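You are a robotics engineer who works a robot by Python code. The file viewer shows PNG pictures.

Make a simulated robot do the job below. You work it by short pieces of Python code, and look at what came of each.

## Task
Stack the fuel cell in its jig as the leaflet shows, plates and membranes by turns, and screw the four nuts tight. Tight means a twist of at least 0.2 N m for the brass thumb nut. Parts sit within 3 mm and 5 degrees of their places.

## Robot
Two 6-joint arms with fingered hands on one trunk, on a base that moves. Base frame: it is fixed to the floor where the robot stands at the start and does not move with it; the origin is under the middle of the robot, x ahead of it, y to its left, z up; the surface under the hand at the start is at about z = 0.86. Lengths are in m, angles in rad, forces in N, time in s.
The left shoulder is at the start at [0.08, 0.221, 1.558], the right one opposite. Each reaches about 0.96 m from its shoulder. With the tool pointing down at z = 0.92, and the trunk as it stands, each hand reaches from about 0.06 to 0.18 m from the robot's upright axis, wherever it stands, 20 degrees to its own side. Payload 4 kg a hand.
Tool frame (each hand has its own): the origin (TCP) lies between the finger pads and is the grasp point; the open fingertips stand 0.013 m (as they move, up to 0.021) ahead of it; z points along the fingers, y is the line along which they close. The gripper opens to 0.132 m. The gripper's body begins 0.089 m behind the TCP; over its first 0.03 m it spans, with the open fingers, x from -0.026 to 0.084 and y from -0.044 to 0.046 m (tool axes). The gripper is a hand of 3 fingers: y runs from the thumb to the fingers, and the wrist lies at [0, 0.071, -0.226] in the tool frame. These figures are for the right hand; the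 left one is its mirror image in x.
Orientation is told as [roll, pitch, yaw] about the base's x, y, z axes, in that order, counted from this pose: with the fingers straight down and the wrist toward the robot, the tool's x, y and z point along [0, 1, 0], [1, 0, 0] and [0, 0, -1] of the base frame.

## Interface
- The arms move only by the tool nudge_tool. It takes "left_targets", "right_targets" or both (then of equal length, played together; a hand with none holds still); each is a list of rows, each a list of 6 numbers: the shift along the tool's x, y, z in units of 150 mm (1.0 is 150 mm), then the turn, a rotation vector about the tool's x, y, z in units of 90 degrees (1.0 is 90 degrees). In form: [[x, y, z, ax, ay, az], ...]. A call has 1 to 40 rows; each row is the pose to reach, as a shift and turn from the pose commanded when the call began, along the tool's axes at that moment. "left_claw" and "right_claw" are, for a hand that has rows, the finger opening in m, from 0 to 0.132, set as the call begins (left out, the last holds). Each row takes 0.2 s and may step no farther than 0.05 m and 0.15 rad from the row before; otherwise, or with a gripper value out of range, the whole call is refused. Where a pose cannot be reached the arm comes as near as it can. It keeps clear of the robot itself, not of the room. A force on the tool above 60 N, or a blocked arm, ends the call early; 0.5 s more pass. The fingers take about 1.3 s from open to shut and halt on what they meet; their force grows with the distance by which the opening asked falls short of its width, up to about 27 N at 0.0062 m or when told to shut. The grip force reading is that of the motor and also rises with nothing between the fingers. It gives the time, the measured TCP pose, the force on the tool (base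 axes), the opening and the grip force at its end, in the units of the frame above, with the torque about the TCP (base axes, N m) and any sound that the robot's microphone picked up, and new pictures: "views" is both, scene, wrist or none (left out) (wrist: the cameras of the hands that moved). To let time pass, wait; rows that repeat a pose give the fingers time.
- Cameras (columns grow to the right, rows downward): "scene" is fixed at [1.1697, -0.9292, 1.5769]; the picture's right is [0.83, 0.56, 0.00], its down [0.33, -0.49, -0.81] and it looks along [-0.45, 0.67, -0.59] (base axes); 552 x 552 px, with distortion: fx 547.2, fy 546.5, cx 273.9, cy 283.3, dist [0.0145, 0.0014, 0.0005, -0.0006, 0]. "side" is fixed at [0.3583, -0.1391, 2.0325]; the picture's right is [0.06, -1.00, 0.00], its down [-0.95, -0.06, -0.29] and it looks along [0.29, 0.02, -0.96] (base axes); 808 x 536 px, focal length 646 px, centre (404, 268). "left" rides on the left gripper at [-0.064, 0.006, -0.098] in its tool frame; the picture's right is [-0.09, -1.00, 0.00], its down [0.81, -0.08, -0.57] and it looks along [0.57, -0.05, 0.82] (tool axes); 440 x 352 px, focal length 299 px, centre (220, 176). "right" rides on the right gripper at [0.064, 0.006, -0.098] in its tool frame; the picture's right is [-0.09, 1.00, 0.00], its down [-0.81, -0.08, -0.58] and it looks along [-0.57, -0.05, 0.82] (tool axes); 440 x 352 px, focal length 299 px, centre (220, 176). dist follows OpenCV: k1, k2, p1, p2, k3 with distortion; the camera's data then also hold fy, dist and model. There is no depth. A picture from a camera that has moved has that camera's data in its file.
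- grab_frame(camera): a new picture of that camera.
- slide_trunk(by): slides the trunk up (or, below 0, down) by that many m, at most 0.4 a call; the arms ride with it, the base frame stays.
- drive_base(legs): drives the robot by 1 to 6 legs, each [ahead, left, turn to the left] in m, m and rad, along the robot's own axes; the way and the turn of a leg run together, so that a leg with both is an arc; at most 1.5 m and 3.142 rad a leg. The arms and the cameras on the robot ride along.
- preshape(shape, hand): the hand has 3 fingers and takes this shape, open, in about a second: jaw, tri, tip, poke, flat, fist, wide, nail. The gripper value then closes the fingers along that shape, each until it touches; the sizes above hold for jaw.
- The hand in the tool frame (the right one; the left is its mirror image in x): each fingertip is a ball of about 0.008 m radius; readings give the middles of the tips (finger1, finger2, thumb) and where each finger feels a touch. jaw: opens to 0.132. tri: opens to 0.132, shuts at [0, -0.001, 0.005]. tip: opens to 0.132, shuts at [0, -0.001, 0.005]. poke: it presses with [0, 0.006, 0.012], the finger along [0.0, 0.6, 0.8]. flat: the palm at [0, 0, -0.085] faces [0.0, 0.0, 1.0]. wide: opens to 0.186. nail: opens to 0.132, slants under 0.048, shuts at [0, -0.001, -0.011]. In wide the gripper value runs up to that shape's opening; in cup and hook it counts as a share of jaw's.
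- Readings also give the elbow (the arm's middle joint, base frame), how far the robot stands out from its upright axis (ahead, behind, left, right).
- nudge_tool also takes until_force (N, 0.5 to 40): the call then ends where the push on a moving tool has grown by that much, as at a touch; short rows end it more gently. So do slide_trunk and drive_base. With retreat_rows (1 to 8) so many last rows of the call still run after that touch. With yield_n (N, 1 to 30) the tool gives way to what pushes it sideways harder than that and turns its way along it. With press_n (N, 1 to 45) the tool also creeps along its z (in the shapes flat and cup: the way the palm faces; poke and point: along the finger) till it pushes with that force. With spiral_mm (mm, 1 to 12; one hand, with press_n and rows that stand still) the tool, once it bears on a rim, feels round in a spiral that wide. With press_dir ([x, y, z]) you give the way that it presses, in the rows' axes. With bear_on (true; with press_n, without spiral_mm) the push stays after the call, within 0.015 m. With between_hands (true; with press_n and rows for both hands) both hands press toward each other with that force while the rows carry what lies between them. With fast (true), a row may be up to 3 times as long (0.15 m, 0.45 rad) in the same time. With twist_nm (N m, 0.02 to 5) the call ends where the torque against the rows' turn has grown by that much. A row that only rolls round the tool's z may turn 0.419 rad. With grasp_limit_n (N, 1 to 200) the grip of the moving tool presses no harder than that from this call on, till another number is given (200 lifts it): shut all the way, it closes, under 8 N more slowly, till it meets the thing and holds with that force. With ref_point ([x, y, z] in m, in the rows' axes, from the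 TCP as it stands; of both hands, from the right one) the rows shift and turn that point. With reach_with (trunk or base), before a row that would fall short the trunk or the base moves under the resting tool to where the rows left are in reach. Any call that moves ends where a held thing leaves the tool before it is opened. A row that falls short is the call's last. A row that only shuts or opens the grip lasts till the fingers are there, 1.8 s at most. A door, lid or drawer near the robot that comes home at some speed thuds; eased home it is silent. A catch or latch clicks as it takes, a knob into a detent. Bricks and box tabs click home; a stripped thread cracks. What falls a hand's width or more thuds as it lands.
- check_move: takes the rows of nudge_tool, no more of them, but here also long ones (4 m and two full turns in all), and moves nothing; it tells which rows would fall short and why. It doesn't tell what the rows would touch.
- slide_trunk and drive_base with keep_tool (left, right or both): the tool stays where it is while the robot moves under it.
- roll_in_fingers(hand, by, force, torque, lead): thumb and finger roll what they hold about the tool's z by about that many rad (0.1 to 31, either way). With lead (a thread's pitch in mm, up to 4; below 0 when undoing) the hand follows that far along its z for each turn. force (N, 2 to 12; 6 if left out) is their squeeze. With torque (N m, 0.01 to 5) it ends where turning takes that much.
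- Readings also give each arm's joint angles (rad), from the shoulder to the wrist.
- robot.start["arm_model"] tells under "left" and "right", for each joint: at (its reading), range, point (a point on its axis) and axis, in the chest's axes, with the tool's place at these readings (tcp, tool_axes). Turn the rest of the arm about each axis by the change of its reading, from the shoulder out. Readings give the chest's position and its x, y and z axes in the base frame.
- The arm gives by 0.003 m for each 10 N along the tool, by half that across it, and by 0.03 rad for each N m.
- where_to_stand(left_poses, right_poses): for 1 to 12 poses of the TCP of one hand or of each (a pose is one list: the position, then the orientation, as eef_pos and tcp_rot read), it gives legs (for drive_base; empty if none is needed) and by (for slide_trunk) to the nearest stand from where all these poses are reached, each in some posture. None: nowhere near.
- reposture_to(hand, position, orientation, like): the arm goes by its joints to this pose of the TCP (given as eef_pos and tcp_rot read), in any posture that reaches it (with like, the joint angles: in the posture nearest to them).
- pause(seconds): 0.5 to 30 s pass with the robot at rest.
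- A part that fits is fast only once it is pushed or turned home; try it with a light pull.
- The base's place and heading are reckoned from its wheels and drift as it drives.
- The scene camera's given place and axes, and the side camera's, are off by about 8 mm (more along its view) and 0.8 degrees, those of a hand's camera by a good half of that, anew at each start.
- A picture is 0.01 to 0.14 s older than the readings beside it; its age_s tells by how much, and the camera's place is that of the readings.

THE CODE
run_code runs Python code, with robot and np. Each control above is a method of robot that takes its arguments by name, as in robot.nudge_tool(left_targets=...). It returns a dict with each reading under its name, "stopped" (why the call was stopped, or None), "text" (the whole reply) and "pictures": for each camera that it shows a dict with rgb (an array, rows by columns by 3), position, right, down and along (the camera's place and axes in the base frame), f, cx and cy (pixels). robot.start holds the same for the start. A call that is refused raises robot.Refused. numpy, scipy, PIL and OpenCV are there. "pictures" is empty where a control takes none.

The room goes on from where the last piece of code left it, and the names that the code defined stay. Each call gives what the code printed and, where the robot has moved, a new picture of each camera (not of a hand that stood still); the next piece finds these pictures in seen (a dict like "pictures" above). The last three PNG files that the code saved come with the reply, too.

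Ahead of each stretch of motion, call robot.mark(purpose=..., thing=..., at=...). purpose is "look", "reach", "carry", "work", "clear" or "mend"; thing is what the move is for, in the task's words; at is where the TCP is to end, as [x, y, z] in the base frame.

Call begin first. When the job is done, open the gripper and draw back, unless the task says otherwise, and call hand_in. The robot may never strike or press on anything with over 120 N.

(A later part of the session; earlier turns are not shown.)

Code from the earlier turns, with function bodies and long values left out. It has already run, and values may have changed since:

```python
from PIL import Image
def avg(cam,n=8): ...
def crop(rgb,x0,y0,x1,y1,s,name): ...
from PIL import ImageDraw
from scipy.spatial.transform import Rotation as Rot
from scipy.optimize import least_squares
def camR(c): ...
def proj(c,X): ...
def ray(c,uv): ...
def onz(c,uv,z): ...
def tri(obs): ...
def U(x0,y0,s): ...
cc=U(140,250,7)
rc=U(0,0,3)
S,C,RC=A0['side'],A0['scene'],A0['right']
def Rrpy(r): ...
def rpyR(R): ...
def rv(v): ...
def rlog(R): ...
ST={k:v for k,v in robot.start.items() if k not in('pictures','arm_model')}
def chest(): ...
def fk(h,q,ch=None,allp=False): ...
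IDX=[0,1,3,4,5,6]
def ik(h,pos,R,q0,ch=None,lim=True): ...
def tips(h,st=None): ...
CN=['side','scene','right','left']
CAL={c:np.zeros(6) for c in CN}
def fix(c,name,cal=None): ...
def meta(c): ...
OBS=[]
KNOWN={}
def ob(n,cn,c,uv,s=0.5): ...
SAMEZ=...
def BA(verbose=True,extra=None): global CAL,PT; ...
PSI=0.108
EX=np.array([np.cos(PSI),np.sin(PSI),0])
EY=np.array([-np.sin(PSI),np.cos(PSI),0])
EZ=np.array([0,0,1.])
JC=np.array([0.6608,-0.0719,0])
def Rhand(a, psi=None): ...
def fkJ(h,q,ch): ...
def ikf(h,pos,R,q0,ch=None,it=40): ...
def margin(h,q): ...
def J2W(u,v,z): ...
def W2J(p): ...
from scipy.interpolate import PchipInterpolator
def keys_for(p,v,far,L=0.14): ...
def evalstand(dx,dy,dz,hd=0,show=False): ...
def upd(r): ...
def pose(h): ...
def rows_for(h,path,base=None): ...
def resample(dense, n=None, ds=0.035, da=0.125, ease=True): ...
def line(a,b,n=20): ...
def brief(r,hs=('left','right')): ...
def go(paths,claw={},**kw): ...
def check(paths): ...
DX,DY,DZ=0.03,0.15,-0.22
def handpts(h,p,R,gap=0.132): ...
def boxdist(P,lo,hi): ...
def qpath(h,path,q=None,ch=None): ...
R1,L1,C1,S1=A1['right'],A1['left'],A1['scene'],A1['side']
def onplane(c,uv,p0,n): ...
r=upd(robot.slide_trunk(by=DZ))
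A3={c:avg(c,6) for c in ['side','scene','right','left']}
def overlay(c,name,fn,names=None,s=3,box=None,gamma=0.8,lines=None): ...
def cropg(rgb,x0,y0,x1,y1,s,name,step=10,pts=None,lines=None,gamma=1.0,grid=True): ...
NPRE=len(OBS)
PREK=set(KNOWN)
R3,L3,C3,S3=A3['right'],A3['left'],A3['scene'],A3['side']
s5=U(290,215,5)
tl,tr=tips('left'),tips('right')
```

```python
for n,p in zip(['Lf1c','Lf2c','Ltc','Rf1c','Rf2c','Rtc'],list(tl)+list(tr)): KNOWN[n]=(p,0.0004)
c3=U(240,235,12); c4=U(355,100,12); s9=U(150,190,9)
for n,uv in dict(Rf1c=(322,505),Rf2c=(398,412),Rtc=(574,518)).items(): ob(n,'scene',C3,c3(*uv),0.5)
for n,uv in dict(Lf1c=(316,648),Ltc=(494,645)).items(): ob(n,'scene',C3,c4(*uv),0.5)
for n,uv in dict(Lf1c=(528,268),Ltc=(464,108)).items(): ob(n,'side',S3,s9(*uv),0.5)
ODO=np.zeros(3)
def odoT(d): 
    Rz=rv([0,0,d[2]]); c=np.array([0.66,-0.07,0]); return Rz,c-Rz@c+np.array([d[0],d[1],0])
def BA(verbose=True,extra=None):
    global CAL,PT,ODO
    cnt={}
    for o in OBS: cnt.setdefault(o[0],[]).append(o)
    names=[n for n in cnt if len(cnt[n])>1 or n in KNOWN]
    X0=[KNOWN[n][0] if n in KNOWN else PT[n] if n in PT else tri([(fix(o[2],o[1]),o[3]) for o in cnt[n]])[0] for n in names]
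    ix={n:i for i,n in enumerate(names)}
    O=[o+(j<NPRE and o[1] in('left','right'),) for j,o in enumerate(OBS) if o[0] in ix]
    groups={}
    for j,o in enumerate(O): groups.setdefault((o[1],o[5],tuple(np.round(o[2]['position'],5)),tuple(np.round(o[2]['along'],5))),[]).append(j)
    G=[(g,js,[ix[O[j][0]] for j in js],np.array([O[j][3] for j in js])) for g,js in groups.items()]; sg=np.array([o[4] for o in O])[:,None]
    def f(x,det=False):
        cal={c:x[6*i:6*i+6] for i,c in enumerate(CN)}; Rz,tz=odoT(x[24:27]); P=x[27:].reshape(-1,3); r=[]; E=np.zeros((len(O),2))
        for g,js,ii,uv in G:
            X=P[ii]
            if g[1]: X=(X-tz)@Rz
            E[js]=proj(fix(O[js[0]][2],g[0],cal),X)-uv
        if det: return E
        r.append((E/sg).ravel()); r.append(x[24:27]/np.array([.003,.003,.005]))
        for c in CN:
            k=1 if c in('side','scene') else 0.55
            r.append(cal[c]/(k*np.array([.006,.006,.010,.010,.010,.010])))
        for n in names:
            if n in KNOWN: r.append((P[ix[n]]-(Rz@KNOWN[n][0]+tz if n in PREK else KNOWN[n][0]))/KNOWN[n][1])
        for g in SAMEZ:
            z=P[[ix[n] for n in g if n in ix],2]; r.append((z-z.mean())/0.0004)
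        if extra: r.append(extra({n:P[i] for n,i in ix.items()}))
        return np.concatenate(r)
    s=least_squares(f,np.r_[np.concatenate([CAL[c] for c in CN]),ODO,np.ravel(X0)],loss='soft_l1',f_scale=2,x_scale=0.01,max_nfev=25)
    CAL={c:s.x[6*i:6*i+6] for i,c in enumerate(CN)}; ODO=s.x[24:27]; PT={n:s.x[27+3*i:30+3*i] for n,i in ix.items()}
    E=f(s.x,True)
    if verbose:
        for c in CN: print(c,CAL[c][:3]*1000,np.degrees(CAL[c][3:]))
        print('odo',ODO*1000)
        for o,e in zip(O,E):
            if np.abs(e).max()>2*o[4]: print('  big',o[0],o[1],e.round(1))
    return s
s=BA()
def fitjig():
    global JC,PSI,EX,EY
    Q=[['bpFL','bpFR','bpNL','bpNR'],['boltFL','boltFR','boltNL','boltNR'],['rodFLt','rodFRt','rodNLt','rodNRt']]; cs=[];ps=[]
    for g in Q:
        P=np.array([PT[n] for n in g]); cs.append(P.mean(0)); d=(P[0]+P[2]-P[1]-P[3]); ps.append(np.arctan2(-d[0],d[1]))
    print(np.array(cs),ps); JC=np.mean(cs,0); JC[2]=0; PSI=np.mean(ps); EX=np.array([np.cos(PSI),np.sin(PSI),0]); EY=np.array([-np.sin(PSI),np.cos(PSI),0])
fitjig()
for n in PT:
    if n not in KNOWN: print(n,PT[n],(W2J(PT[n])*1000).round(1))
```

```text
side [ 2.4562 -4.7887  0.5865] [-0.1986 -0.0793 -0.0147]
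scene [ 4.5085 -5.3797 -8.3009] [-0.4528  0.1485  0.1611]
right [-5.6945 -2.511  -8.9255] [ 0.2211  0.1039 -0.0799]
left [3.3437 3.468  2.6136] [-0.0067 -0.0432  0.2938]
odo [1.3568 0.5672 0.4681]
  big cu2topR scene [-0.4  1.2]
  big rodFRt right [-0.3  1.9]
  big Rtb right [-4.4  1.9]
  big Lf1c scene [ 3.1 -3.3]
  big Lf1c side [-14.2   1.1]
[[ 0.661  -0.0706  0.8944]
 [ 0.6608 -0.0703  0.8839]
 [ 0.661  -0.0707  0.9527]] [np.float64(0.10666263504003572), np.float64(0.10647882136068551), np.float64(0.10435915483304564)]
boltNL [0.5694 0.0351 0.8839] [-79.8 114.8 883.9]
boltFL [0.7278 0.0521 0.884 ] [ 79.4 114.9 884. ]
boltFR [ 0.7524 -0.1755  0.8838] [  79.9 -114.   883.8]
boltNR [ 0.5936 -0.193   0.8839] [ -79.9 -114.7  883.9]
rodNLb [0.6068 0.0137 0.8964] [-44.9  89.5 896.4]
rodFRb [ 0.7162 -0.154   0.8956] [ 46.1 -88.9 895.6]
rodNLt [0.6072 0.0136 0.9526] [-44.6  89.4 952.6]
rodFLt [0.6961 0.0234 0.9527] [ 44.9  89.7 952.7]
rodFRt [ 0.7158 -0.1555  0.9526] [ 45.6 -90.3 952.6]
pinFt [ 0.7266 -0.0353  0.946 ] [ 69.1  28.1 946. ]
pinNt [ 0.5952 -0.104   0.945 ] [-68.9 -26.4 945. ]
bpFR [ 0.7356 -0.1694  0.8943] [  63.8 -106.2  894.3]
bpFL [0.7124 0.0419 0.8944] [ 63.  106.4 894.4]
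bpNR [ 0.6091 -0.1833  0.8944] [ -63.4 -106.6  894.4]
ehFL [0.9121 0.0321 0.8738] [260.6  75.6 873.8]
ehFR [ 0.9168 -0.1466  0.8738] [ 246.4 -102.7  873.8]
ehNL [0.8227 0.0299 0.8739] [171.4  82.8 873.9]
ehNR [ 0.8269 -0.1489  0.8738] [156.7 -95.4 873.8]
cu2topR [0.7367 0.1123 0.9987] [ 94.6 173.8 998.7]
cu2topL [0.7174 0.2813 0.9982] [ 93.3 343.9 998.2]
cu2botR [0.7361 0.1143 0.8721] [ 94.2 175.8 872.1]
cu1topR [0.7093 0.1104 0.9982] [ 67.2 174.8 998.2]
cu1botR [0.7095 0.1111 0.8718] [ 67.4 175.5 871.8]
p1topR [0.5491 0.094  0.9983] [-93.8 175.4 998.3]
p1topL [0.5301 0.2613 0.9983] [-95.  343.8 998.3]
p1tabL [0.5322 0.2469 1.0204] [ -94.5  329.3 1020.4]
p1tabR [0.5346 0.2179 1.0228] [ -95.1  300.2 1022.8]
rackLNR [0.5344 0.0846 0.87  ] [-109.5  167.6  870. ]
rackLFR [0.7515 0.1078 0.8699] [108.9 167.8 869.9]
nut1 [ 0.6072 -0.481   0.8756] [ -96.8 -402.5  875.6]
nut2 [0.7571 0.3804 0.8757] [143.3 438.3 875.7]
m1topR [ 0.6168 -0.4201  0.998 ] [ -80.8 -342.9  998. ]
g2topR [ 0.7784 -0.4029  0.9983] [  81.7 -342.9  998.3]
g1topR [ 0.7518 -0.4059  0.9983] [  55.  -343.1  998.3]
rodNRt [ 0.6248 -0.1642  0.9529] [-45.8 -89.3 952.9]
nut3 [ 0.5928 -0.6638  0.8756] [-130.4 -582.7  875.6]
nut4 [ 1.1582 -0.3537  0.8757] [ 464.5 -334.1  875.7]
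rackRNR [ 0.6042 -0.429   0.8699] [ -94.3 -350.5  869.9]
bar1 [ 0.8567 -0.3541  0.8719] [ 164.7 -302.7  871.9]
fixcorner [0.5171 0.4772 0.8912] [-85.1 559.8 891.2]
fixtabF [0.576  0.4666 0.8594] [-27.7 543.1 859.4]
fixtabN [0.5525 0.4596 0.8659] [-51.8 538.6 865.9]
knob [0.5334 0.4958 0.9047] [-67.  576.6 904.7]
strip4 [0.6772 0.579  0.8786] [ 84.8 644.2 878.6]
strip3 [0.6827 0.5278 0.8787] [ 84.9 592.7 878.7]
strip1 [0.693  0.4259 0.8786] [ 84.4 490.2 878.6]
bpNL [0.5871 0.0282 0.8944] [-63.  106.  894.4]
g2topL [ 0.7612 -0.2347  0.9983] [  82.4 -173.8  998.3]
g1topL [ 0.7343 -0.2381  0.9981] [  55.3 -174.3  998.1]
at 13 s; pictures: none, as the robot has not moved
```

```python
OBS[:]=[(('Lf2c',)+o[1:]) if o[0]=='Lf1c' else o for o in OBS]
s=BA(); fitjig()
for n in ['bpFL','rodFLt','pinFt','pinNt','g2topL','g2topR','g1topL','cu2topR','cu2topL','nut1','rackRNR']: print(n,(W2J(PT[n])*1000).round(1))
Rf=fix(R3,'right'); zt=PT['g2topL'][2]
for uv in [(656,5),(680,300),(703,600),(807,5),(806,340)]: print((W2J(onz(Rf,rc(*uv),zt))*1000).round(1))
def Rh(a,lean=0,roll=0):
    # a: pitch (deg) from straight down; lean (deg): turn in the sheet's plane, + = fingers point to the left; roll about the jig's forward axis
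    return rv(EX*np.radians(roll))@rv(EY*-np.radians(a))@rv(EX*np.radians(lean))@Rrpy([0,0,PSI+np.pi])
print(Rh(0,10)[:,2],Rh(90,10)[:,2])
for lean in [0,5,10]:
  for a in [70,80,90]:
    o=[]
    for z in [0.99,0.92]:
        q,e=ikf('right',J2W(-0.062,0.002,z),Rh(a,lean),[0.2,-0.3,0,1.7,2.6,-0.8,0.5]); o.append(q[IDX].round(2))
    print(lean,a,o)
for lean in [0,8]: print(ikf('right',J2W(0.083,-0.256,0.995),Rh(-12,lean),ST['right_joint angles']))
```

```text
side [ 4.3297 -6.1107  1.5478] [-0.1368 -0.0008 -0.0155]
scene [ 4.2322 -5.6659 -7.2224] [-0.4337  0.1358  0.1868]
right [-5.6254 -2.5671 -8.5986] [ 0.225   0.1073 -0.0782]
left [3.3664 3.5096 2.8359] [-0.0003 -0.0358  0.2987]
odo [1.4113 0.4455 0.6932]
  big cu2topR scene [-0.4  1.2]
  big rodFRt right [-0.3  1.9]
  big Rtb right [-4.6  1.9]
[[ 0.6611 -0.0709  0.8944]
 [ 0.6609 -0.0706  0.8839]
 [ 0.661  -0.0709  0.9527]] [np.float64(0.10678196433043496), np.float64(0.10654814342716193), np.float64(0.10428498275632678)]
bpFL [ 63.  106.3 894.5]
rodFLt [ 44.9  89.7 952.7]
pinFt [ 69.   28.1 946.1]
pinNt [-68.8 -26.4 945. ]
g2topL [  82.3 -173.7  998.3]
g2topR [  81.7 -342.7  998.3]
g1topL [  55.3 -174.3  998.1]
cu2topR [ 94.6 173.8 998.6]
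cu2topL [ 93.3 343.6 998.2]
nut1 [ -96.7 -402.2  875.7]
rackRNR [ -94.1 -350.2  870. ]
[  81.9 -312.4  998.3]
[  81.8 -258.4  998.3]
[  82.1 -176.   998.3]
[  55.5 -310.   998.3]
[  55.4 -247.   998.3]
[-0.0184  0.1727 -0.9848] [0.9609 0.2767 0.    ]
0 70 [array([ 0.1 , -0.34,  2.1 ,  2.25, -0.25,  0.95]), array([ 0.1 , -0.33,  1.9 ,  2.63, -0.41,  0.54])]
0 80 [array([ 0.1 , -0.33,  1.98,  2.75, -0.49,  0.45]), array([ 0.1 , -0.31,  1.76,  2.85, -0.68,  0.33])]
0 90 [array([ 0.09, -0.3 ,  1.84,  2.92, -0.75,  0.29]), array([ 0.09, -0.26,  1.59,  2.95, -0.95,  0.24])]
5 70 [array([ 0.17, -0.32,  2.09,  2.04, -0.37,  1.23]), array([ 0.18, -0.32,  1.88,  2.39, -0.49,  0.84])]
5 80 [array([ 0.17, -0.32,  1.97,  2.53, -0.56,  0.73]), array([ 0.17, -0.3 ,  1.75,  2.67, -0.73,  0.56])]
5 90 [array([ 0.16, -0.29,  1.83,  2.76, -0.8 ,  0.51]), array([ 0.17, -0.24,  1.58,  2.81, -0.99,  0.42])]
10 70 [array([ 0.24, -0.3 ,  2.07,  1.94, -0.49,  1.4 ]), array([ 0.24, -0.3 ,  1.86,  2.24, -0.6 ,  1.06])]
10 80 [array([ 0.24, -0.3 ,  1.95,  2.38, -0.65,  0.95]), array([ 0.24, -0.27,  1.73,  2.53, -0.8 ,  0.76])]
10 90 [array([ 0.23, -0.27,  1.81,  2.63, -0.86,  0.7 ]), array([ 0.23, -0.22,  1.56,  2.69, -1.04,  0.58])]
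(array([ 0.3656,  1.0383,  0.    ,  0.79  ,  0.2172, -1.3894,  2.6783]), np.float64(8.92118393189415e-06))
(array([ 0.4061,  1.1171,  0.    ,  0.6249,  0.3357, -1.3645,  2.6865]), np.float64(2.011045241187988e-06))
at 13 s; pictures: none, as the robot has not moved
```

```python
def Jm(u,v,z): return J2W(u/1000,v/1000,z/1000)
def KP(u,v,z,a,lean=0,roll=0): return (Jm(u,v,z),Rh(a,lean,roll))
def spline(poses,n=12):
    # smooth path through poses (pchip on position and on rotation vectors from the first)
    Rb=poses[0][1]; X=np.array([np.r_[p,rlog(Rb.T@R)] for p,R in poses])
    d=np.r_[0,np.cumsum([max(np.linalg.norm(b[:3]-a[:3])+0.1*np.linalg.norm(b[3:]-a[3:]),1e-5)**0.7 for a,b in zip(X[:-1],X[1:])])]
    f=PchipInterpolator(d,X); return [(x[:3],Rb@rv(x[3:])) for x in f(np.linspace(0,d[-1],n*(len(poses)-1)+1))]
path=resample(spline([pose('right'),KP(84.5,-254.3,1014,-12,5)]),n=5)
print(qpath('right',path))
r=go({'right':path},claw={'right':0.010})
B=avg('right',4)
def sheetlines(cf,u,v0,v1,z,t): 
    return [proj(cf,[Jm(u+s*t/2,v,z) for v in np.linspace(v0,v1,8)]) for s in(-1,1)]
cf=fix(B,'right')
cropg(B['rgb'],120,20,360,260,5,'a.png',gamma=0.8,lines=sheetlines(cf,82,-330,-174,998.3,4)+sheetlines(cf,55.3,-330,-174,998.3,4),pts=proj(cf,tips('right')))
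print([(W2J(p)*1000).round(1) for p in tips('right')])
```

```text
[[ 0.4043  0.9601  1.1482  0.3215 -1.5036  2.7068  0.    ]
 [ 0.3997  0.9856  1.0594  0.3113 -1.4928  2.708   0.    ]
 [ 0.3938  1.0293  0.9202  0.2989 -1.4675  2.7074  0.    ]
 [ 0.3897  1.0735  0.7914  0.2909 -1.4359  2.7039  0.    ]
 [ 0.3879  1.0998  0.7192  0.2877 -1.4151  2.7008  0.    ]]
t 15.0 stopped: None
  right pos [ 0.7724 -0.3157  1.0116] J [  84.9 -255.3 1011.6] z-axis [-0.219  0.066 -0.974] F [-0.1, 0.9, -0.7] M [-0.01, -0.01, -0.01] gap 0.0088 grip 0.1 q [0.393, 1.089, 0.0, 0.744, 0.29, -1.429, 2.702]
  | right joints allow a turn about the tool's z of: [0.175, -0.349]
[array([  71. , -266.8, 1007.8]), array([  71.4, -243.1, 1010.6]), array([  97.6, -254.7, 1004.5])]
at 15 s; pictures: scene, right, side, a.png
```

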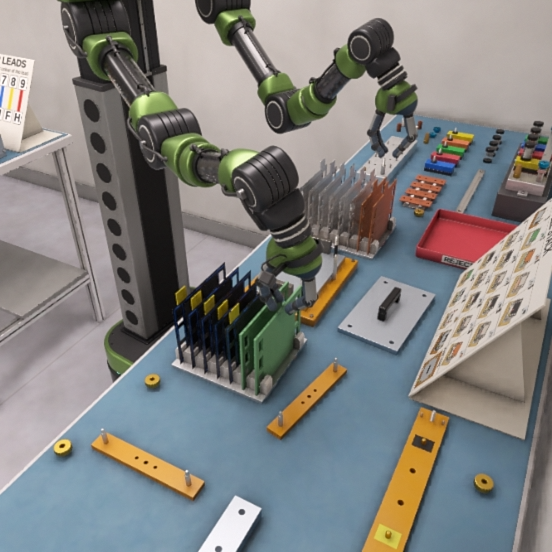

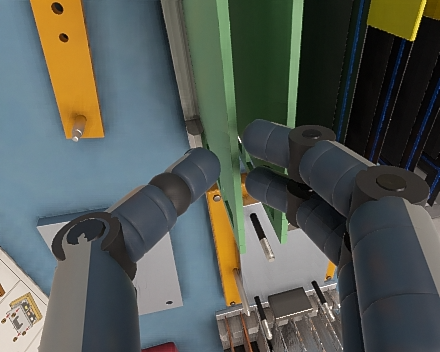

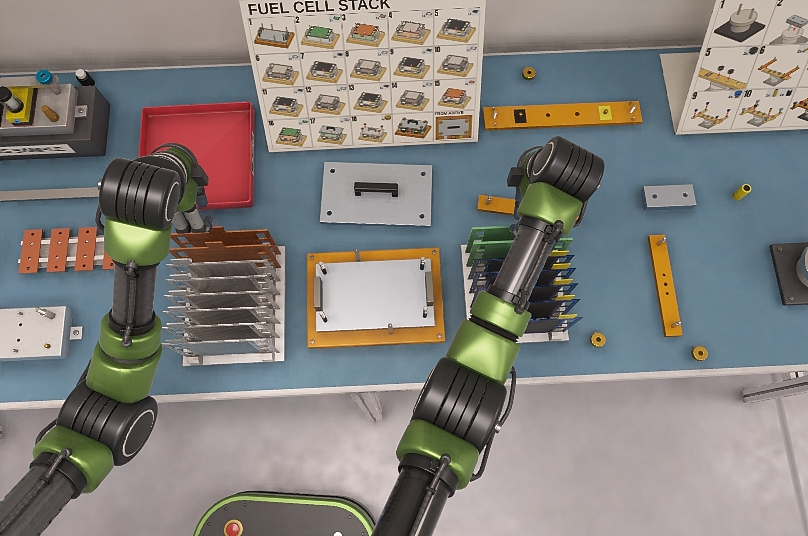

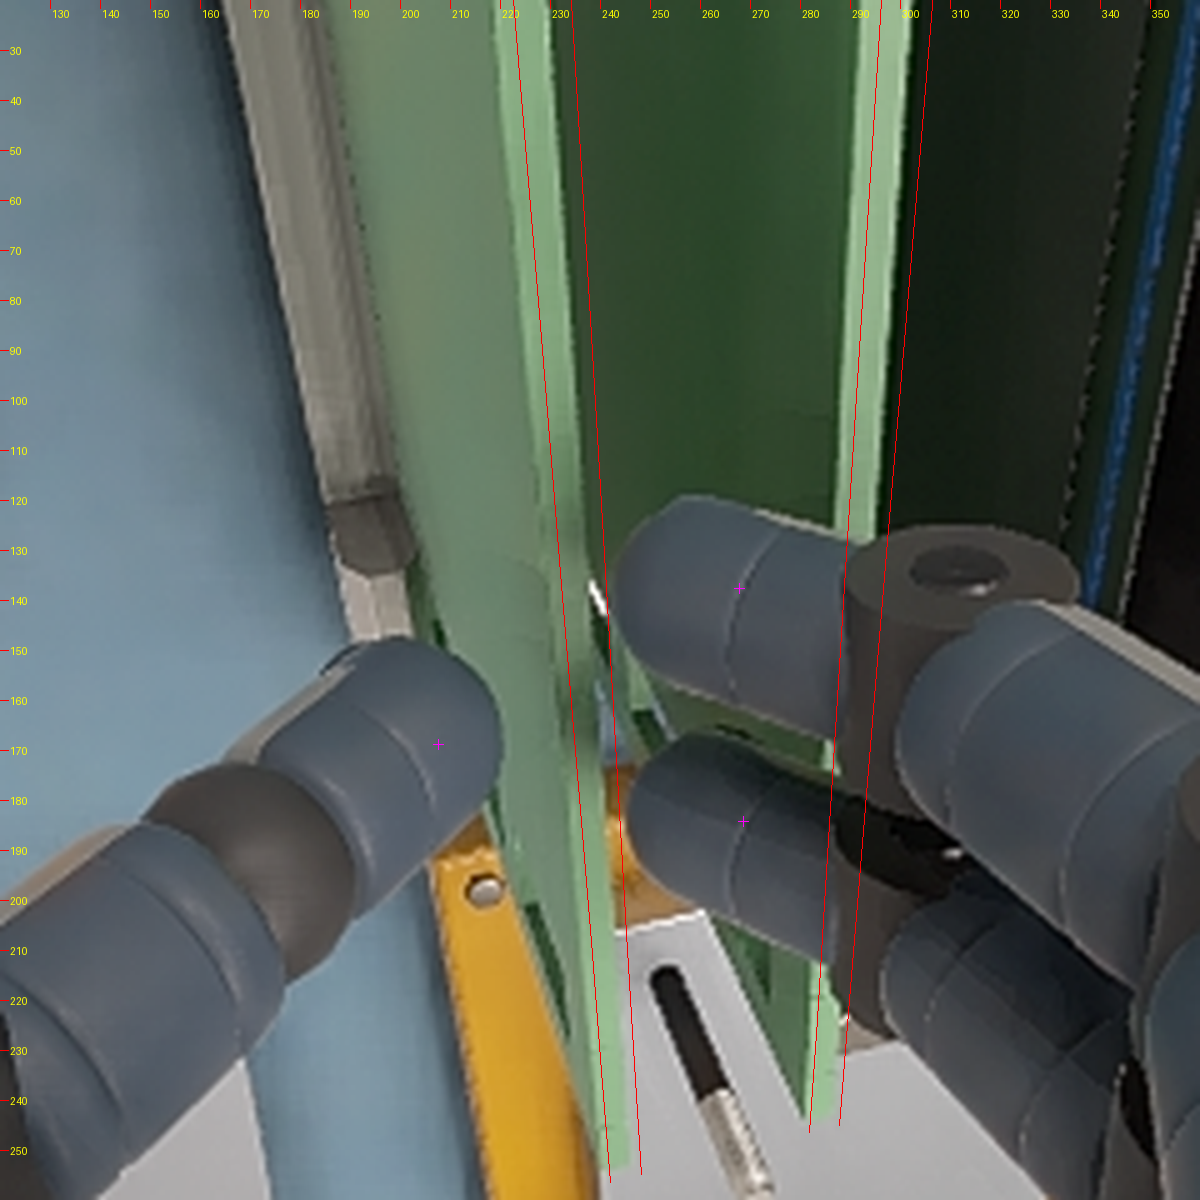

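```python
B_g2=B
p,R=pose('right')
tgt=KP(84.5,-254.3,993.8,-12,5)
r=go({'right':resample(line((p,R),tgt),n=4)},until_force=6)
print([(W2J(p)*1000).round(1) for p in tips('right')])
if not r['stopped']:
    p,R=pose('right')
    r=go({'right':[(p-EX*0.0007,R),(p-EX*0.0012,R),(p-EX*0.0012,R)]},claw={'right':0.0})
    print(r['text']); print([(W2J(p)*1000).round(1) for p in tips('right')])
```

```text
t 16.3 stopped: None
  right pos [ 0.7733 -0.3151  0.9949] J [  85.9 -254.8  994.9] z-axis [-0.219  0.066 -0.974] F [-0.3, -0.3, -0.3] M [-0.04, -0.03, 0.0] gap 0.0088 grip 0.2 q [0.393, 1.077, 0.0, 0.717, 0.291, -1.393, 2.691]
  | right joints allow a turn about the tool's z of: [0.175, -0.349]
[array([  71.9, -266.3,  991.1]), array([  72.3, -242.6,  993.9]), array([  98.5, -254.2,  987.8])]
t 17.6 stopped: None
  right pos [ 0.7717 -0.3162  0.9948] J [  84.1 -255.7  994.8] z-axis [-0.217  0.066 -0.974] F [-0.2, 0.3, -0.1] M [0.03, 0.01, 0.0] gap 0.0004 grip 26.8 q [0.393, 1.065, 0.0, 0.74, 0.291, -1.401, 2.695]
  | right_touch: [[0.0109, 0.0036, 0.0035], [-0.0126, 0.0027, 0.0043], [-0.0008, -0.001, 0.0041]]
  | right joints allow a turn about the tool's z of: [0.175, -0.349]
clock: 17.6
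left_eef_pos: [0.7235, 0.1952, 1.1017]
left_tcp_rot: [0.001, 0.001, -3.034]
left_ft_force: [0.2, 0.3, 0.5]
left_moment: [-0.01, 0.04, 0.0]
left_finger_gap: 0.0146
left_grip_force: 0.0
left_shape: jaw
left_fingertips: [[-0.0115, 0.014, 0.006], [0.0118, 0.0139, 0.0046], [-0.0002, -0.0162, 0.004]]
left_joint angles: [-0.325, 0.822, 0.0, 1.548, -0.276, -1.709, -2.841]
left_elbow: [0.398, 0.2736, 1.1128]
right_eef_pos: [0.7717, -0.3162, 0.9948]
right_tcp_rot: [-0.089, -0.211, -3.036]
right_ft_force: [-0.2, 0.3, -0.1]
right_moment: [0.03, 0.01, 0.0]
right_finger_gap: 0.0004
right_grip_force: 26.8
right_shape: jaw
right_fingertips: [[0.0118, 0.0083, 0.0047], [-0.0113, 0.0084, 0.0049], [-0.0001, -0.0064, 0.0031]]
right_touch: [[0.0109, 0.0036, 0.0035], [-0.0126, 0.0027, 0.0043], [-0.0008, -0.001, 0.0041]]
right_joint angles: [0.393, 1.065, 0.0, 0.74, 0.291, -1.401, 2.695]
right_elbow: [0.4302, -0.2059, 1.1917]
right joints allow a turn about the tool's z of: [0.175, -0.349]
trunk travel left (down, up): [-0.591, 0.249]
robot x, y, heading: [0.0314, 0.1487, 0.001]
stands out: [0.816, 0.29, 0.31, 0.562]
chest position: [0.0366, 0.1463, 1.3383]
chest axes: [[1.0, 0.0002, -0.004], [-0.0002, 1.0, 0.0014], [0.004, -0.0014, 1.0]]
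[array([  74.8, -267.1,  990.9]), array([  75.1, -244. ,  992.8]), array([  89.8, -255.3,  990.4])]
at 18 s; pictures: scene, right, side
```

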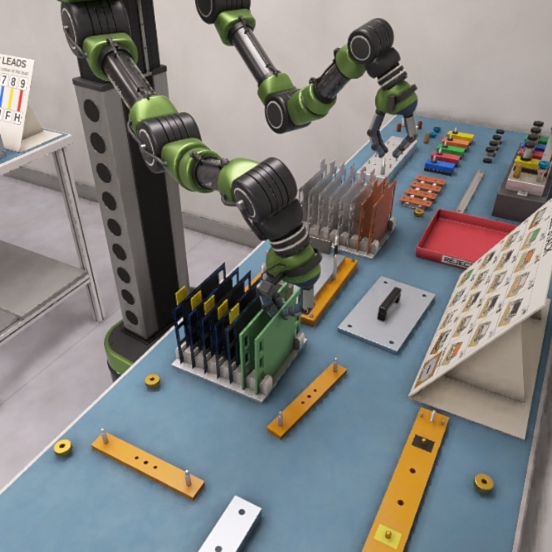

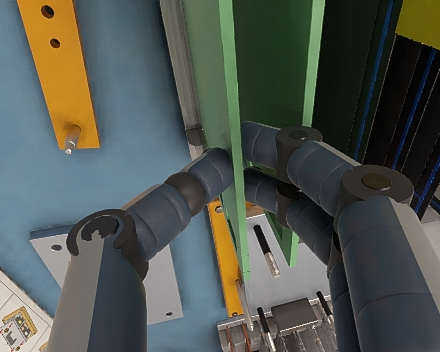

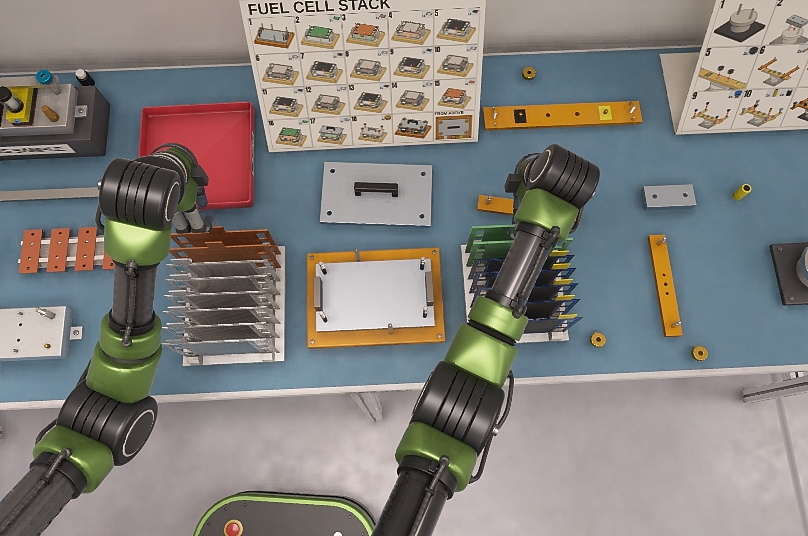

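```python
robot.mark(purpose="carry",thing="green insulating sheet",at=[0.599,-0.074,0.92])
p,R=pose('right'); u0,v0,z0=W2J(p)*1000
K=[(p,R),KP(u0,v0,z0+6,-11,4),KP(83.2,v0,z0+20,-1,4),KP(83.1,v0,z0+50,1,4),KP(80,v0+8,z0+95,10,4),KP(66,v0+45,1125,32,4)]
D=spline(K); path=resample(D[:25],n=4,ease=False)+resample(D[24:],n=8)[0:]
path=resample(D,ds=0.022,da=0.10)
print(len(path)); print(qpath('right',path)[::2])
r=go({'right':path+[path[-1]]*2})
print(r['right_fingertips'])
```

```text
12
[[ 0.3882  1.0584  0.7662  0.2853 -1.396   2.6897  0.    ]
 [ 0.4158  0.9271  1.0408  0.3682 -1.3992  2.6893  0.    ]
 [ 0.4264  0.9273  1.1499  0.3973 -1.4494  2.7141  0.    ]
 [ 0.4441  0.8665  1.3523  0.4674 -1.4514  2.7444  0.    ]
 [ 0.459   0.7597  1.5633  0.5484 -1.3815  2.764   0.    ]
 [ 0.4666  0.6551  1.7174  0.6159 -1.2796  2.7628  0.    ]]
t 20.5 stopped: None
  right pos [ 0.7486 -0.2715  1.1251] J [  65.9 -208.8 1125.1] z-axis [ 0.519  0.124 -0.846] F [-0.4, 0.2, -1.5] M [-0.01, 0.06, 0.0] gap 0.0004 grip 27.0 q [0.471, 0.623, 0.0, 1.77, 0.632, -1.264, 2.765]
  | right_touch: [[0.011, 0.0023, 0.0042], [-0.0121, 0.0024, 0.0042], [0.0005, -0.0005, 0.0037]]
  | right joints allow a turn about the tool's z of: [0.175, -1.396]
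[[0.0118, 0.0083, 0.0047], [-0.0113, 0.0084, 0.0049], [-0.0001, -0.0064, 0.0031]]
at 21 s; pictures: scene, right, side
```

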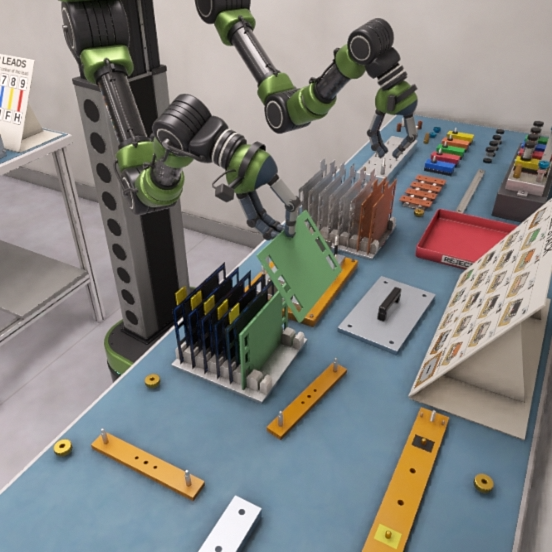

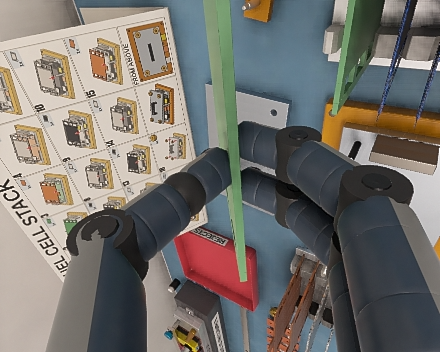

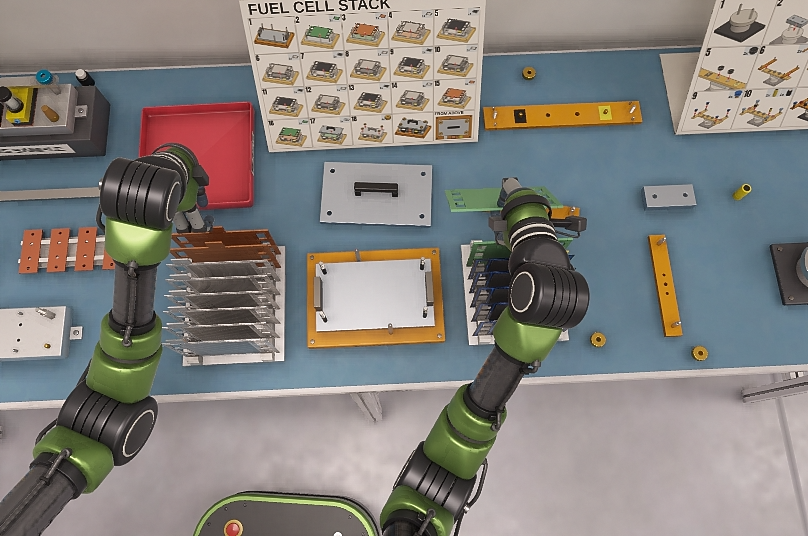

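```python
from scipy.ndimage import map_coordinates, gaussian_filter
SW,SL=0.1695,0.127
def sheet_edges(c,cf,p,R,t,W=None,L=None,n=40,skip=None):
    # sheet frame: origin centre; x = near->far, y = left, z = normal (up when laid). returns local points, outward local dirs
    W=W or SW; L=L or SL; out=[]
    for k,(a,b,o) in enumerate([((-L/2,-W/2),(-L/2,W/2),(-1,0)),((L/2,-W/2),(L/2,W/2),(1,0)),((-L/2,W/2),(L/2,W/2),(0,1)),((-L/2,-W/2),(L/2,-W/2),(0,-1))]):
        a=np.r_[a,0.];b=np.r_[b,0.];o=np.r_[o,0.]
        for s in np.linspace(0.04,0.96,n):
            X=a+(b-a)*s
            if skip and skip(k,X): continue
            q=proj(cf,p+np.array([X,X+(b-a)*0.01,X+o*0.002,X+[0,0,t/2]])@R.T)
            d=q[1]-q[0]; d/=np.linalg.norm(d); nn=np.array([d[1],-d[0]])
            if nn@(q[2]-q[0])<0: nn=-nn
            X=X+np.array([0,0,t/2])*np.sign(nn@(q[3]-q[0]))
            out.append((k,X,nn,d))
    return out
def find_edge(img,q,nn,d,rng):
    s=np.arange(-rng-1,rng+1.01,0.25); prof=0
    for w in (-0.7,0,0.7):
        P=q[None]+s[:,None]*nn[None]+w*d[None]-0.5
        prof=prof+np.stack([map_coordinates(img[...,j],[P[:,1],P[:,0]],order=1,mode='nearest') for j in range(3)],1)/3
    g=np.linalg.norm(prof[4:]-prof[:-4],axis=1); ss=s[2:-2]
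    gw=g*np.exp(-0.5*(ss/(rng*0.9))**2); i=gw.argmax()
    while 0<i<len(g)-1 and max(g[i-1],g[i+1])>g[i]: i+=1 if g[i+1]>g[i-1] else -1
    lo,hi=max(i-3,0),min(i+4,len(g)); w=np.maximum(g[lo:hi]-0.5*g[i],0)
    return (ss[lo:hi]@w)/max(w.sum(),1e-9),g[i]
def fit_sheet(views,p,R,t,W=None,L=None,skip=None,prior=(0.01,0.2),rngs=(4,2.5,1.5,1.5),minG=12,verbose=True):
    p=np.array(p,float);R=R.copy();p00,R00=p.copy(),R.copy()
    for rng in rngs:
        M=[]
        for name,c in views:
            cf=fix(c,name); img=c.get('fl',c['rgb'].astype(np.float32)); Xs=[];Ns=[];Qs=[];Ks=[]
            for k,X,nn,d in sheet_edges(c,cf,p,R,t,W,L,skip=(lambda k,X:skip(name,k,X)) if skip else None):
                q=proj(cf,p+R@X)[0]
                if not(3<q[0]<img.shape[1]-3 and 3<q[1]<img.shape[0]-3): continue
                s,g=find_edge(img,q,nn,d,rng)
                if g>minG: Xs.append(X);Ns.append(nn);Qs.append(q+nn*s);Ks.append(k)
            if Xs: M.append((name,cf,np.array(Xs),np.array(Ns),np.array(Qs),np.array(Ks)))
        def res(x): return [((proj(cf,p+x[:3]+Xs@(rv(x[3:])@R).T)-Qs)*Ns).sum(1) for _,cf,Xs,Ns,Qs,Ks in M]
        def f(x): return np.r_[np.concatenate(res(x))/0.3,(p+x[:3]-p00)/prior[0],rlog(rv(x[3:])@R@R00.T)/prior[1]]
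        s=least_squares(f,np.zeros(6),loss='cauchy',f_scale=rng/1.5,x_scale=[.001]*3+[.01]*3)
        E=res(s.x); p=p+s.x[:3]; R=rv(s.x[3:])@R
    if verbose:
        for m,e in zip(M,E): print('  ',m[0],[(k,int((np.abs(e[m[5]==k])<0.7).sum()),round(float(np.median(e[m[5]==k])),2)) for k in range(4) if (m[5]==k).any()])
    return p,R
def RJ(): return np.array([EX,EY,EZ]).T
def sheet_str(p,R):
    yaw,pitch,roll=Rot.from_matrix(RJ().T@R).as_euler('ZYX',degrees=True)
    return 'centre %s yaw %.2f tilt %.2f roll %.2f'%((W2J(p)*1000).round(1),yaw,pitch,roll)
def outline(cf,p,R,t=0,W=None,L=None):
    W=W or SW; L=L or SL
    return [proj(cf,p+np.array([[-L/2,-W/2,z],[-L/2,W/2,z],[L/2,W/2,z],[L/2,-W/2,z],[-L/2,-W/2,z]])@R.T) for z in ([t/2,-t/2] if t>0.0025 else [0])]
def show_sheet(views,p,R,t,fn,s=5,m=25,gamma=0.8,W=None,L=None,extra=None):
    ims=[]
    for name,c in views:
        cf=fix(c,name); o=outline(cf,p,R,t,W,L); a=np.concatenate(o); H,Wd=c['rgb'].shape[:2]
        box=(int(max(a[:,0].min()-m,0)),int(max(a[:,1].min()-m,0)),int(min(a[:,0].max()+m,Wd)),int(min(a[:,1].max()+m,H)))
        ims.append(cropg(c['rgb'],*box,s,None,step=20,lines=o,gamma=gamma,pts=proj(cf,extra) if extra is not None else None))
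    Wm=Image.new('RGB',(sum(i.width for i in ims),max(i.height for i in ims))); x=0
    for i in ims: Wm.paste(i,(x,0)); x+=i.width
    Wm.save(fn)
def sheet_in_rack(u,v,ztop): return Jm(u,v,ztop)-EZ*SL/2, np.array([-EZ,EY,EX]).T
# in-hand guess from the grasp
pg,Rg=np.array([0.7717,-0.3162,0.9948]),Rrpy([-0.089,-0.211,-3.036])
def inhand_guess(ps,Rs,pg,Rg,pin=np.array([0,0.001,0.004])):
    Ph=pg+Rg@pin; n=Rs[:,2]; ax=np.cross(n,-Rg[:,1]); Rr=rv(ax/max(np.linalg.norm(ax),1e-9)*np.arcsin(min(1,np.linalg.norm(ax))))
    ps=ps-n*((ps-Ph)@n); ps2=Ph+Rr@(ps-Ph); return Rg.T@(ps2-pg),Rg.T@Rr@Rs
IH=inhand_guess(*sheet_in_rack(82,-258.2,998.3),pg,Rg); print(IH)
V=[(c,avg(c,4)) for c in ['side','scene']]
p,R=pose('right'); ps,Rs=p+R@IH[0],R@IH[1]; print('guess',sheet_str(ps,Rs))
pin=p+R@np.array([0,0.001,0.004]); Rd=rv(R[:,0]*-0.08); ps,Rs=pin+Rd@(ps-pin),Rd@Rs
ps,Rs=fit_sheet(V,ps,Rs,0.004,rngs=(6,4,2.5,1.5)); print('fit',sheet_str(ps,Rs)); print(R.T@(ps-p),R.T@Rs)
show_sheet(V,ps,Rs,0.004,'a.png')
# the jig's bottom plate by the same fit
pj,Rj=fit_sheet([('side',S3),('scene',C1)],Jm(0,0,894.4),RJ(),0.0,W=0.2128,L=0.1266,prior=(0.002,0.01),rngs=(2,1.5)); print('jig',sheet_str(pj,Rj))
```

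```text
(array([0.0078, 0.001 , 0.0598]), array([[ 0.0889, -0.996 , -0.    ],
       [-0.    , -0.    , -1.    ],
       [ 0.996 ,  0.0889,  0.    ]]))
guess centre [  97.  -212.6 1073.5] yaw -2.22 tilt 57.95 roll -2.02
   side [(0, 15, 0.02), (1, 10, -0.35), (2, 36, 0.05), (3, 28, 0.21)]
   scene [(0, 16, -0.2), (1, 2, -1.93), (2, 22, 0.04), (3, 10, 1.03)]
fit centre [  94.8 -215.6 1073.1] yaw -6.18 tilt 57.48 roll -2.44
[0.0108 0.0031 0.0588] [[ 0.126  -0.9908  0.0499]
 [-0.0058 -0.0511 -0.9987]
 [ 0.992   0.1256 -0.0122]]
   side [(0, 39, -0.11), (1, 38, -0.12), (2, 21, -0.16), (3, 40, -0.03)]
   scene [(0, 32, -0.05), (1, 36, -0.05), (2, 19, 1.4), (3, 17, 0.1)]
jig centre [  0.1   0.1 894.7] yaw 0.25 tilt 0.31 roll 0.29
at 21 s; pictures: a.png
```

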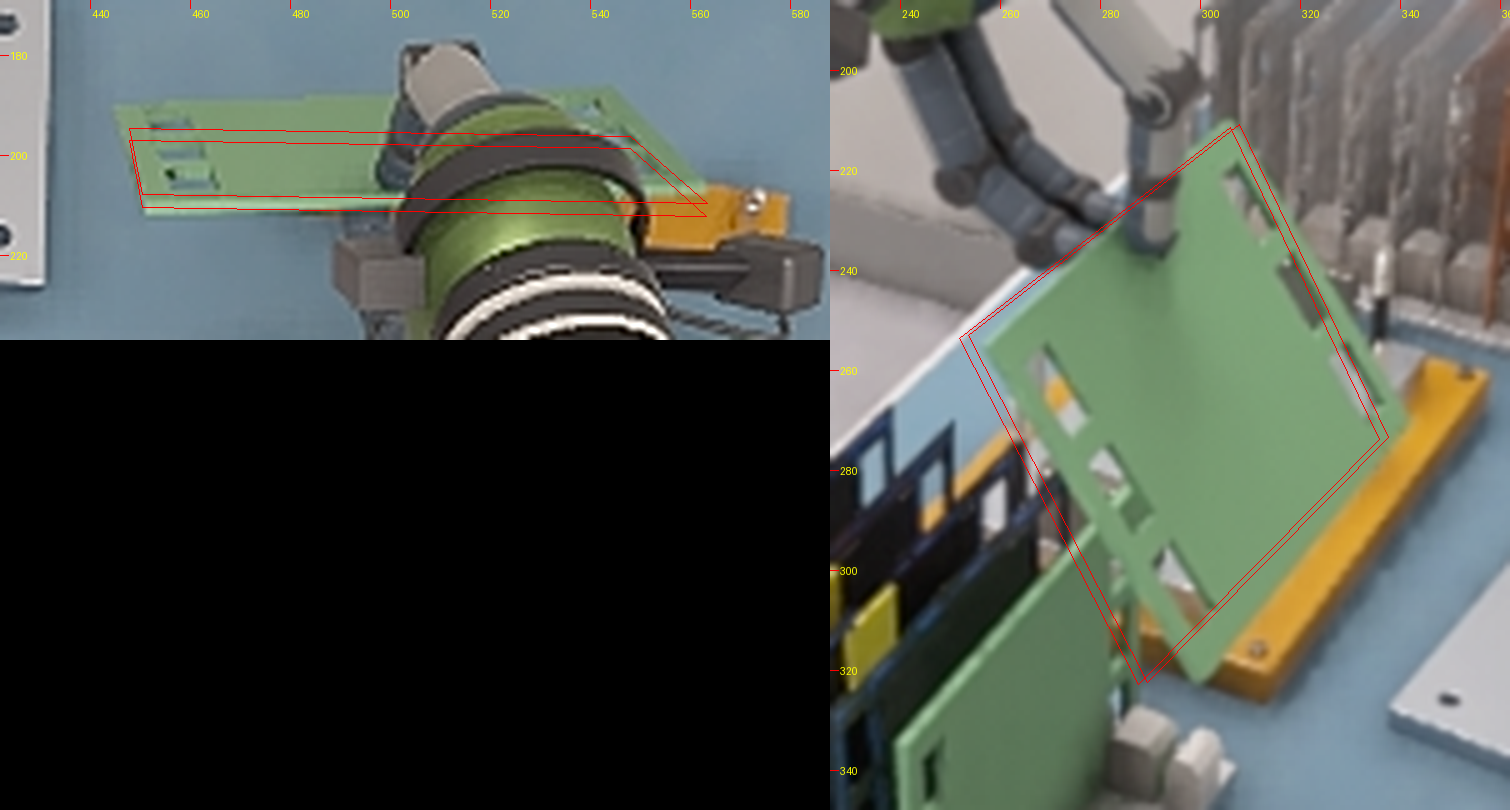

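```python
def score(views,p,R,t,W=None,L=None,skip=None,cap=40):
    tot=0
    for name,c in views:
        cf=fix(c,name); img=c['fl']; E=sheet_edges(c,cf,p,R,t,W,L,n=14,skip=(lambda k,X:skip(name,k,X)) if skip else None)
        q=proj(cf,p+np.array([e[1] for e in E])@R.T)-0.5; nn=np.array([e[2] for e in E])
        a=np.stack([map_coordinates(img[...,j],(q+nn*0.9)[:,::-1].T,order=1,mode='nearest')-map_coordinates(img[...,j],(q-nn*0.9)[:,::-1].T,order=1,mode='nearest') for j in range(3)],1)
        tot+=np.minimum(np.linalg.norm(a,axis=1),cap).sum()
    return tot
def hinge_search(views,h,IH,t,angs,skip=None):
    p,R=pose(h); ps,Rs=p+R@IH[0],R@IH[1]; pin=p+R@np.array([0,0.001,0.004]); best=None
    for a in angs:
        Rd=rv(R[:,0]*np.radians(a)); c=(pin+Rd@(ps-pin),Rd@Rs); s=score(views,*c,t,skip=skip)
        if best is None or s>best[0]: best=(s,a,c)
    print('hinge angle',best[1]); return best[2]
ps,Rs=hinge_search(V,'right',IH,0.004,np.arange(-15,15.1,0.75))
ps,Rs=fit_sheet(V,ps,Rs,0.004,rngs=(3,2,1.5)); print('fit',sheet_str(ps,Rs)); p,R=pose('right'); print(R.T@(ps-p),R.T@Rs)
show_sheet(V,ps,Rs,0.004,'a.png')
```

```text
hinge angle 5.25
   side [(0, 28, -0.05), (1, 28, 0.18), (2, 35, 0.32), (3, 40, 0.07)]
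   scene [(0, 19, -0.17), (1, 40, -0.02), (2, 37, -0.05), (3, 35, 0.04)]
fit centre [ 102.3 -213.2 1075.2] yaw -1.49 tilt 52.78 roll -1.02
[ 0.0085 -0.0044  0.0612] [[ 0.084  -0.9965 -0.001 ]
 [-0.0902 -0.0066 -0.9959]
 [ 0.9924  0.0837 -0.0904]]
at 21 s; pictures: a.png
```

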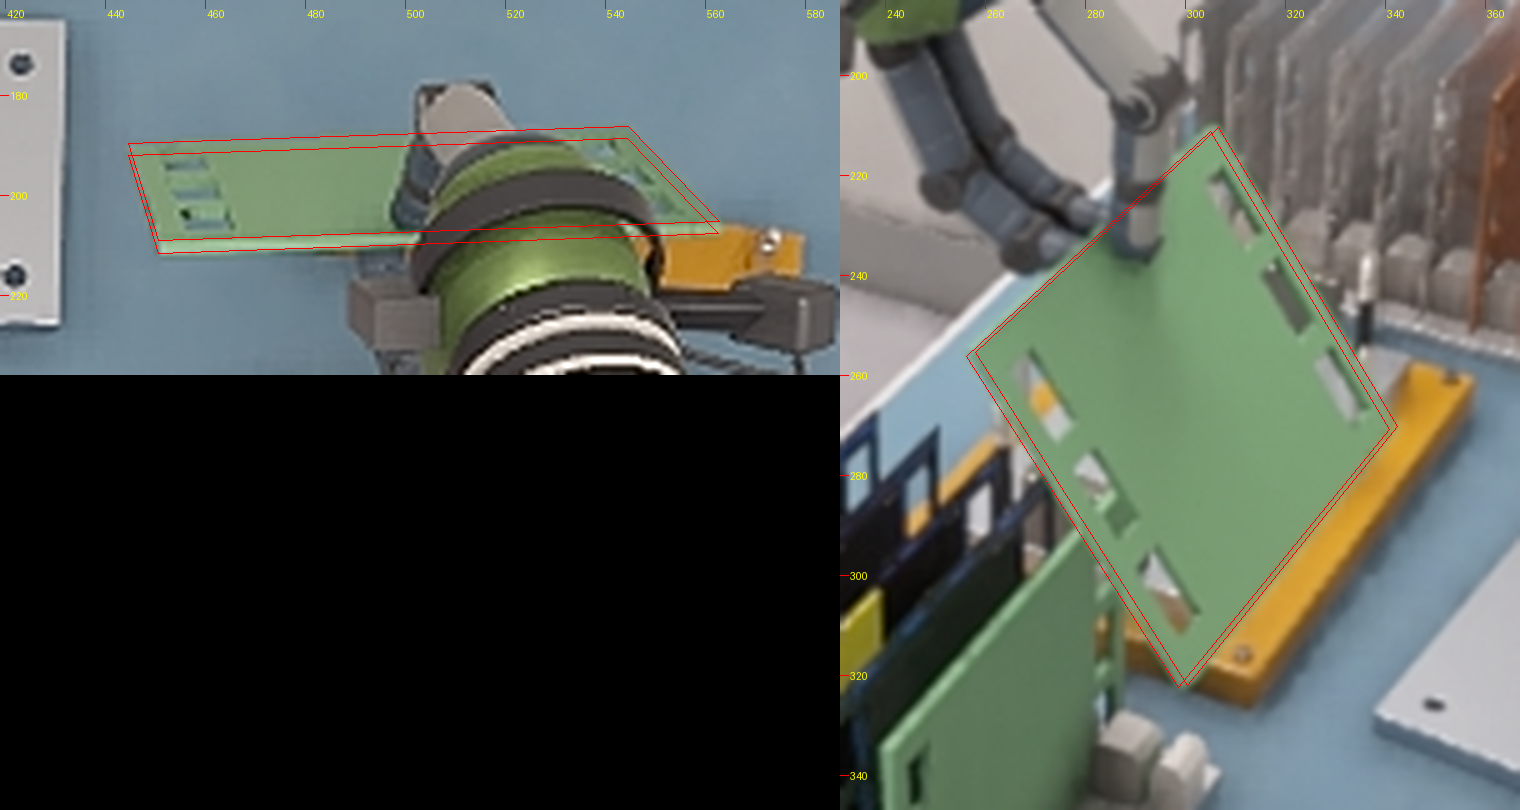

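```python
def SP(u,v,z,tilt,yaw=0,roll=0): return Jm(u,v,z),RJ()@Rot.from_euler('ZYX',[yaw,tilt,roll],degrees=True).as_matrix()
def hand_for(S,IH): R=S[1]@IH[1].T; return S[0]-R@IH[0],R
def set_ih(h,ps,Rs): p,R=pose(h); return R.T@(ps-p),R.T@Rs
IH=set_ih('right',ps,Rs)
K=[pose('right')]+[hand_for(SP(*k),IH) for k in [(70,-110,1066,35),(12,-15,1015,14),(0,0,988,10)]]
path=resample(spline(K),ds=0.03,da=0.09); print(len(path)); print(qpath('right',path)[::2])
r=go({'right':path+[path[-1]]*2})
def measure(h,t,cams=('side','scene'),search=None,skip=None,rngs=(3,2,1.5),n=3,fn='a.png',prior=(0.004,0.05)):
    global IH,V
    V=[(c,avg(c,n)) for c in cams]; p,R=pose(h); g=(p+R@IH[0],R@IH[1]); print('expected',sheet_str(*g))
    if search is not None: g=hinge_search(V,h,IH,t,search,skip)
    ps,Rs=fit_sheet(V,*g,t,rngs=rngs,skip=skip,prior=prior); print('fit     ',sheet_str(ps,Rs)); show_sheet(V,ps,Rs,t,fn)
    return ps,Rs
ps,Rs=measure('right',0.004,search=np.arange(-15,5.1,0.75))
```

```text
12
[[ 0.4571  0.6004  1.7877  0.6316 -1.2365  2.7645  0.    ]
 [ 0.4189  0.4346  1.9655  0.6585 -1.1132  2.7648  0.    ]
 [ 0.367   0.2242  2.1177  0.7136 -0.9059  2.6999  0.    ]
 [ 0.307   0.0015  2.1964  0.8743 -0.64    2.4969  0.    ]
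 [ 0.2358 -0.1957  2.1836  1.3788 -0.4009  1.9372  0.    ]
 [ 0.1753 -0.3084  2.0893  2.1703 -0.3968  1.0997  0.    ]]
t 24.2 stopped: None
  right pos [ 0.6024 -0.0751  1.0004] J [ -58.7    1.9 1000.4] z-axis [ 0.949  0.181 -0.258] F [1.0, 0.4, -1.7] M [0.03, 0.08, -0.01] gap 0.0003 grip 27.2 q [0.173, -0.326, 0.0, 2.068, 2.292, -0.429, 0.972]
  | right_touch: [[0.0115, 0.0025, 0.0053], [-0.012, 0.0021, 0.005], [0.0008, -0.0013, 0.0029]]
  | right joints allow a turn about the tool's z of: [0.175, -5.585]
expected centre [  1.9  -1.7 988.7] yaw -0.23 tilt 9.82 roll -0.11
hinge angle -1.5
   side [(0, 13, -0.85), (1, 40, 0.02), (2, 34, 0.17), (3, 31, -0.08)]
   scene [(0, 31, 0.01), (1, 40, -0.32), (2, 40, -0.01), (3, 40, 0.11)]
fit      centre [  1.2  -1.  989. ] yaw 0.07 tilt 13.67 roll -1.55
at 24 s; pictures: scene, right, side, a.png
```

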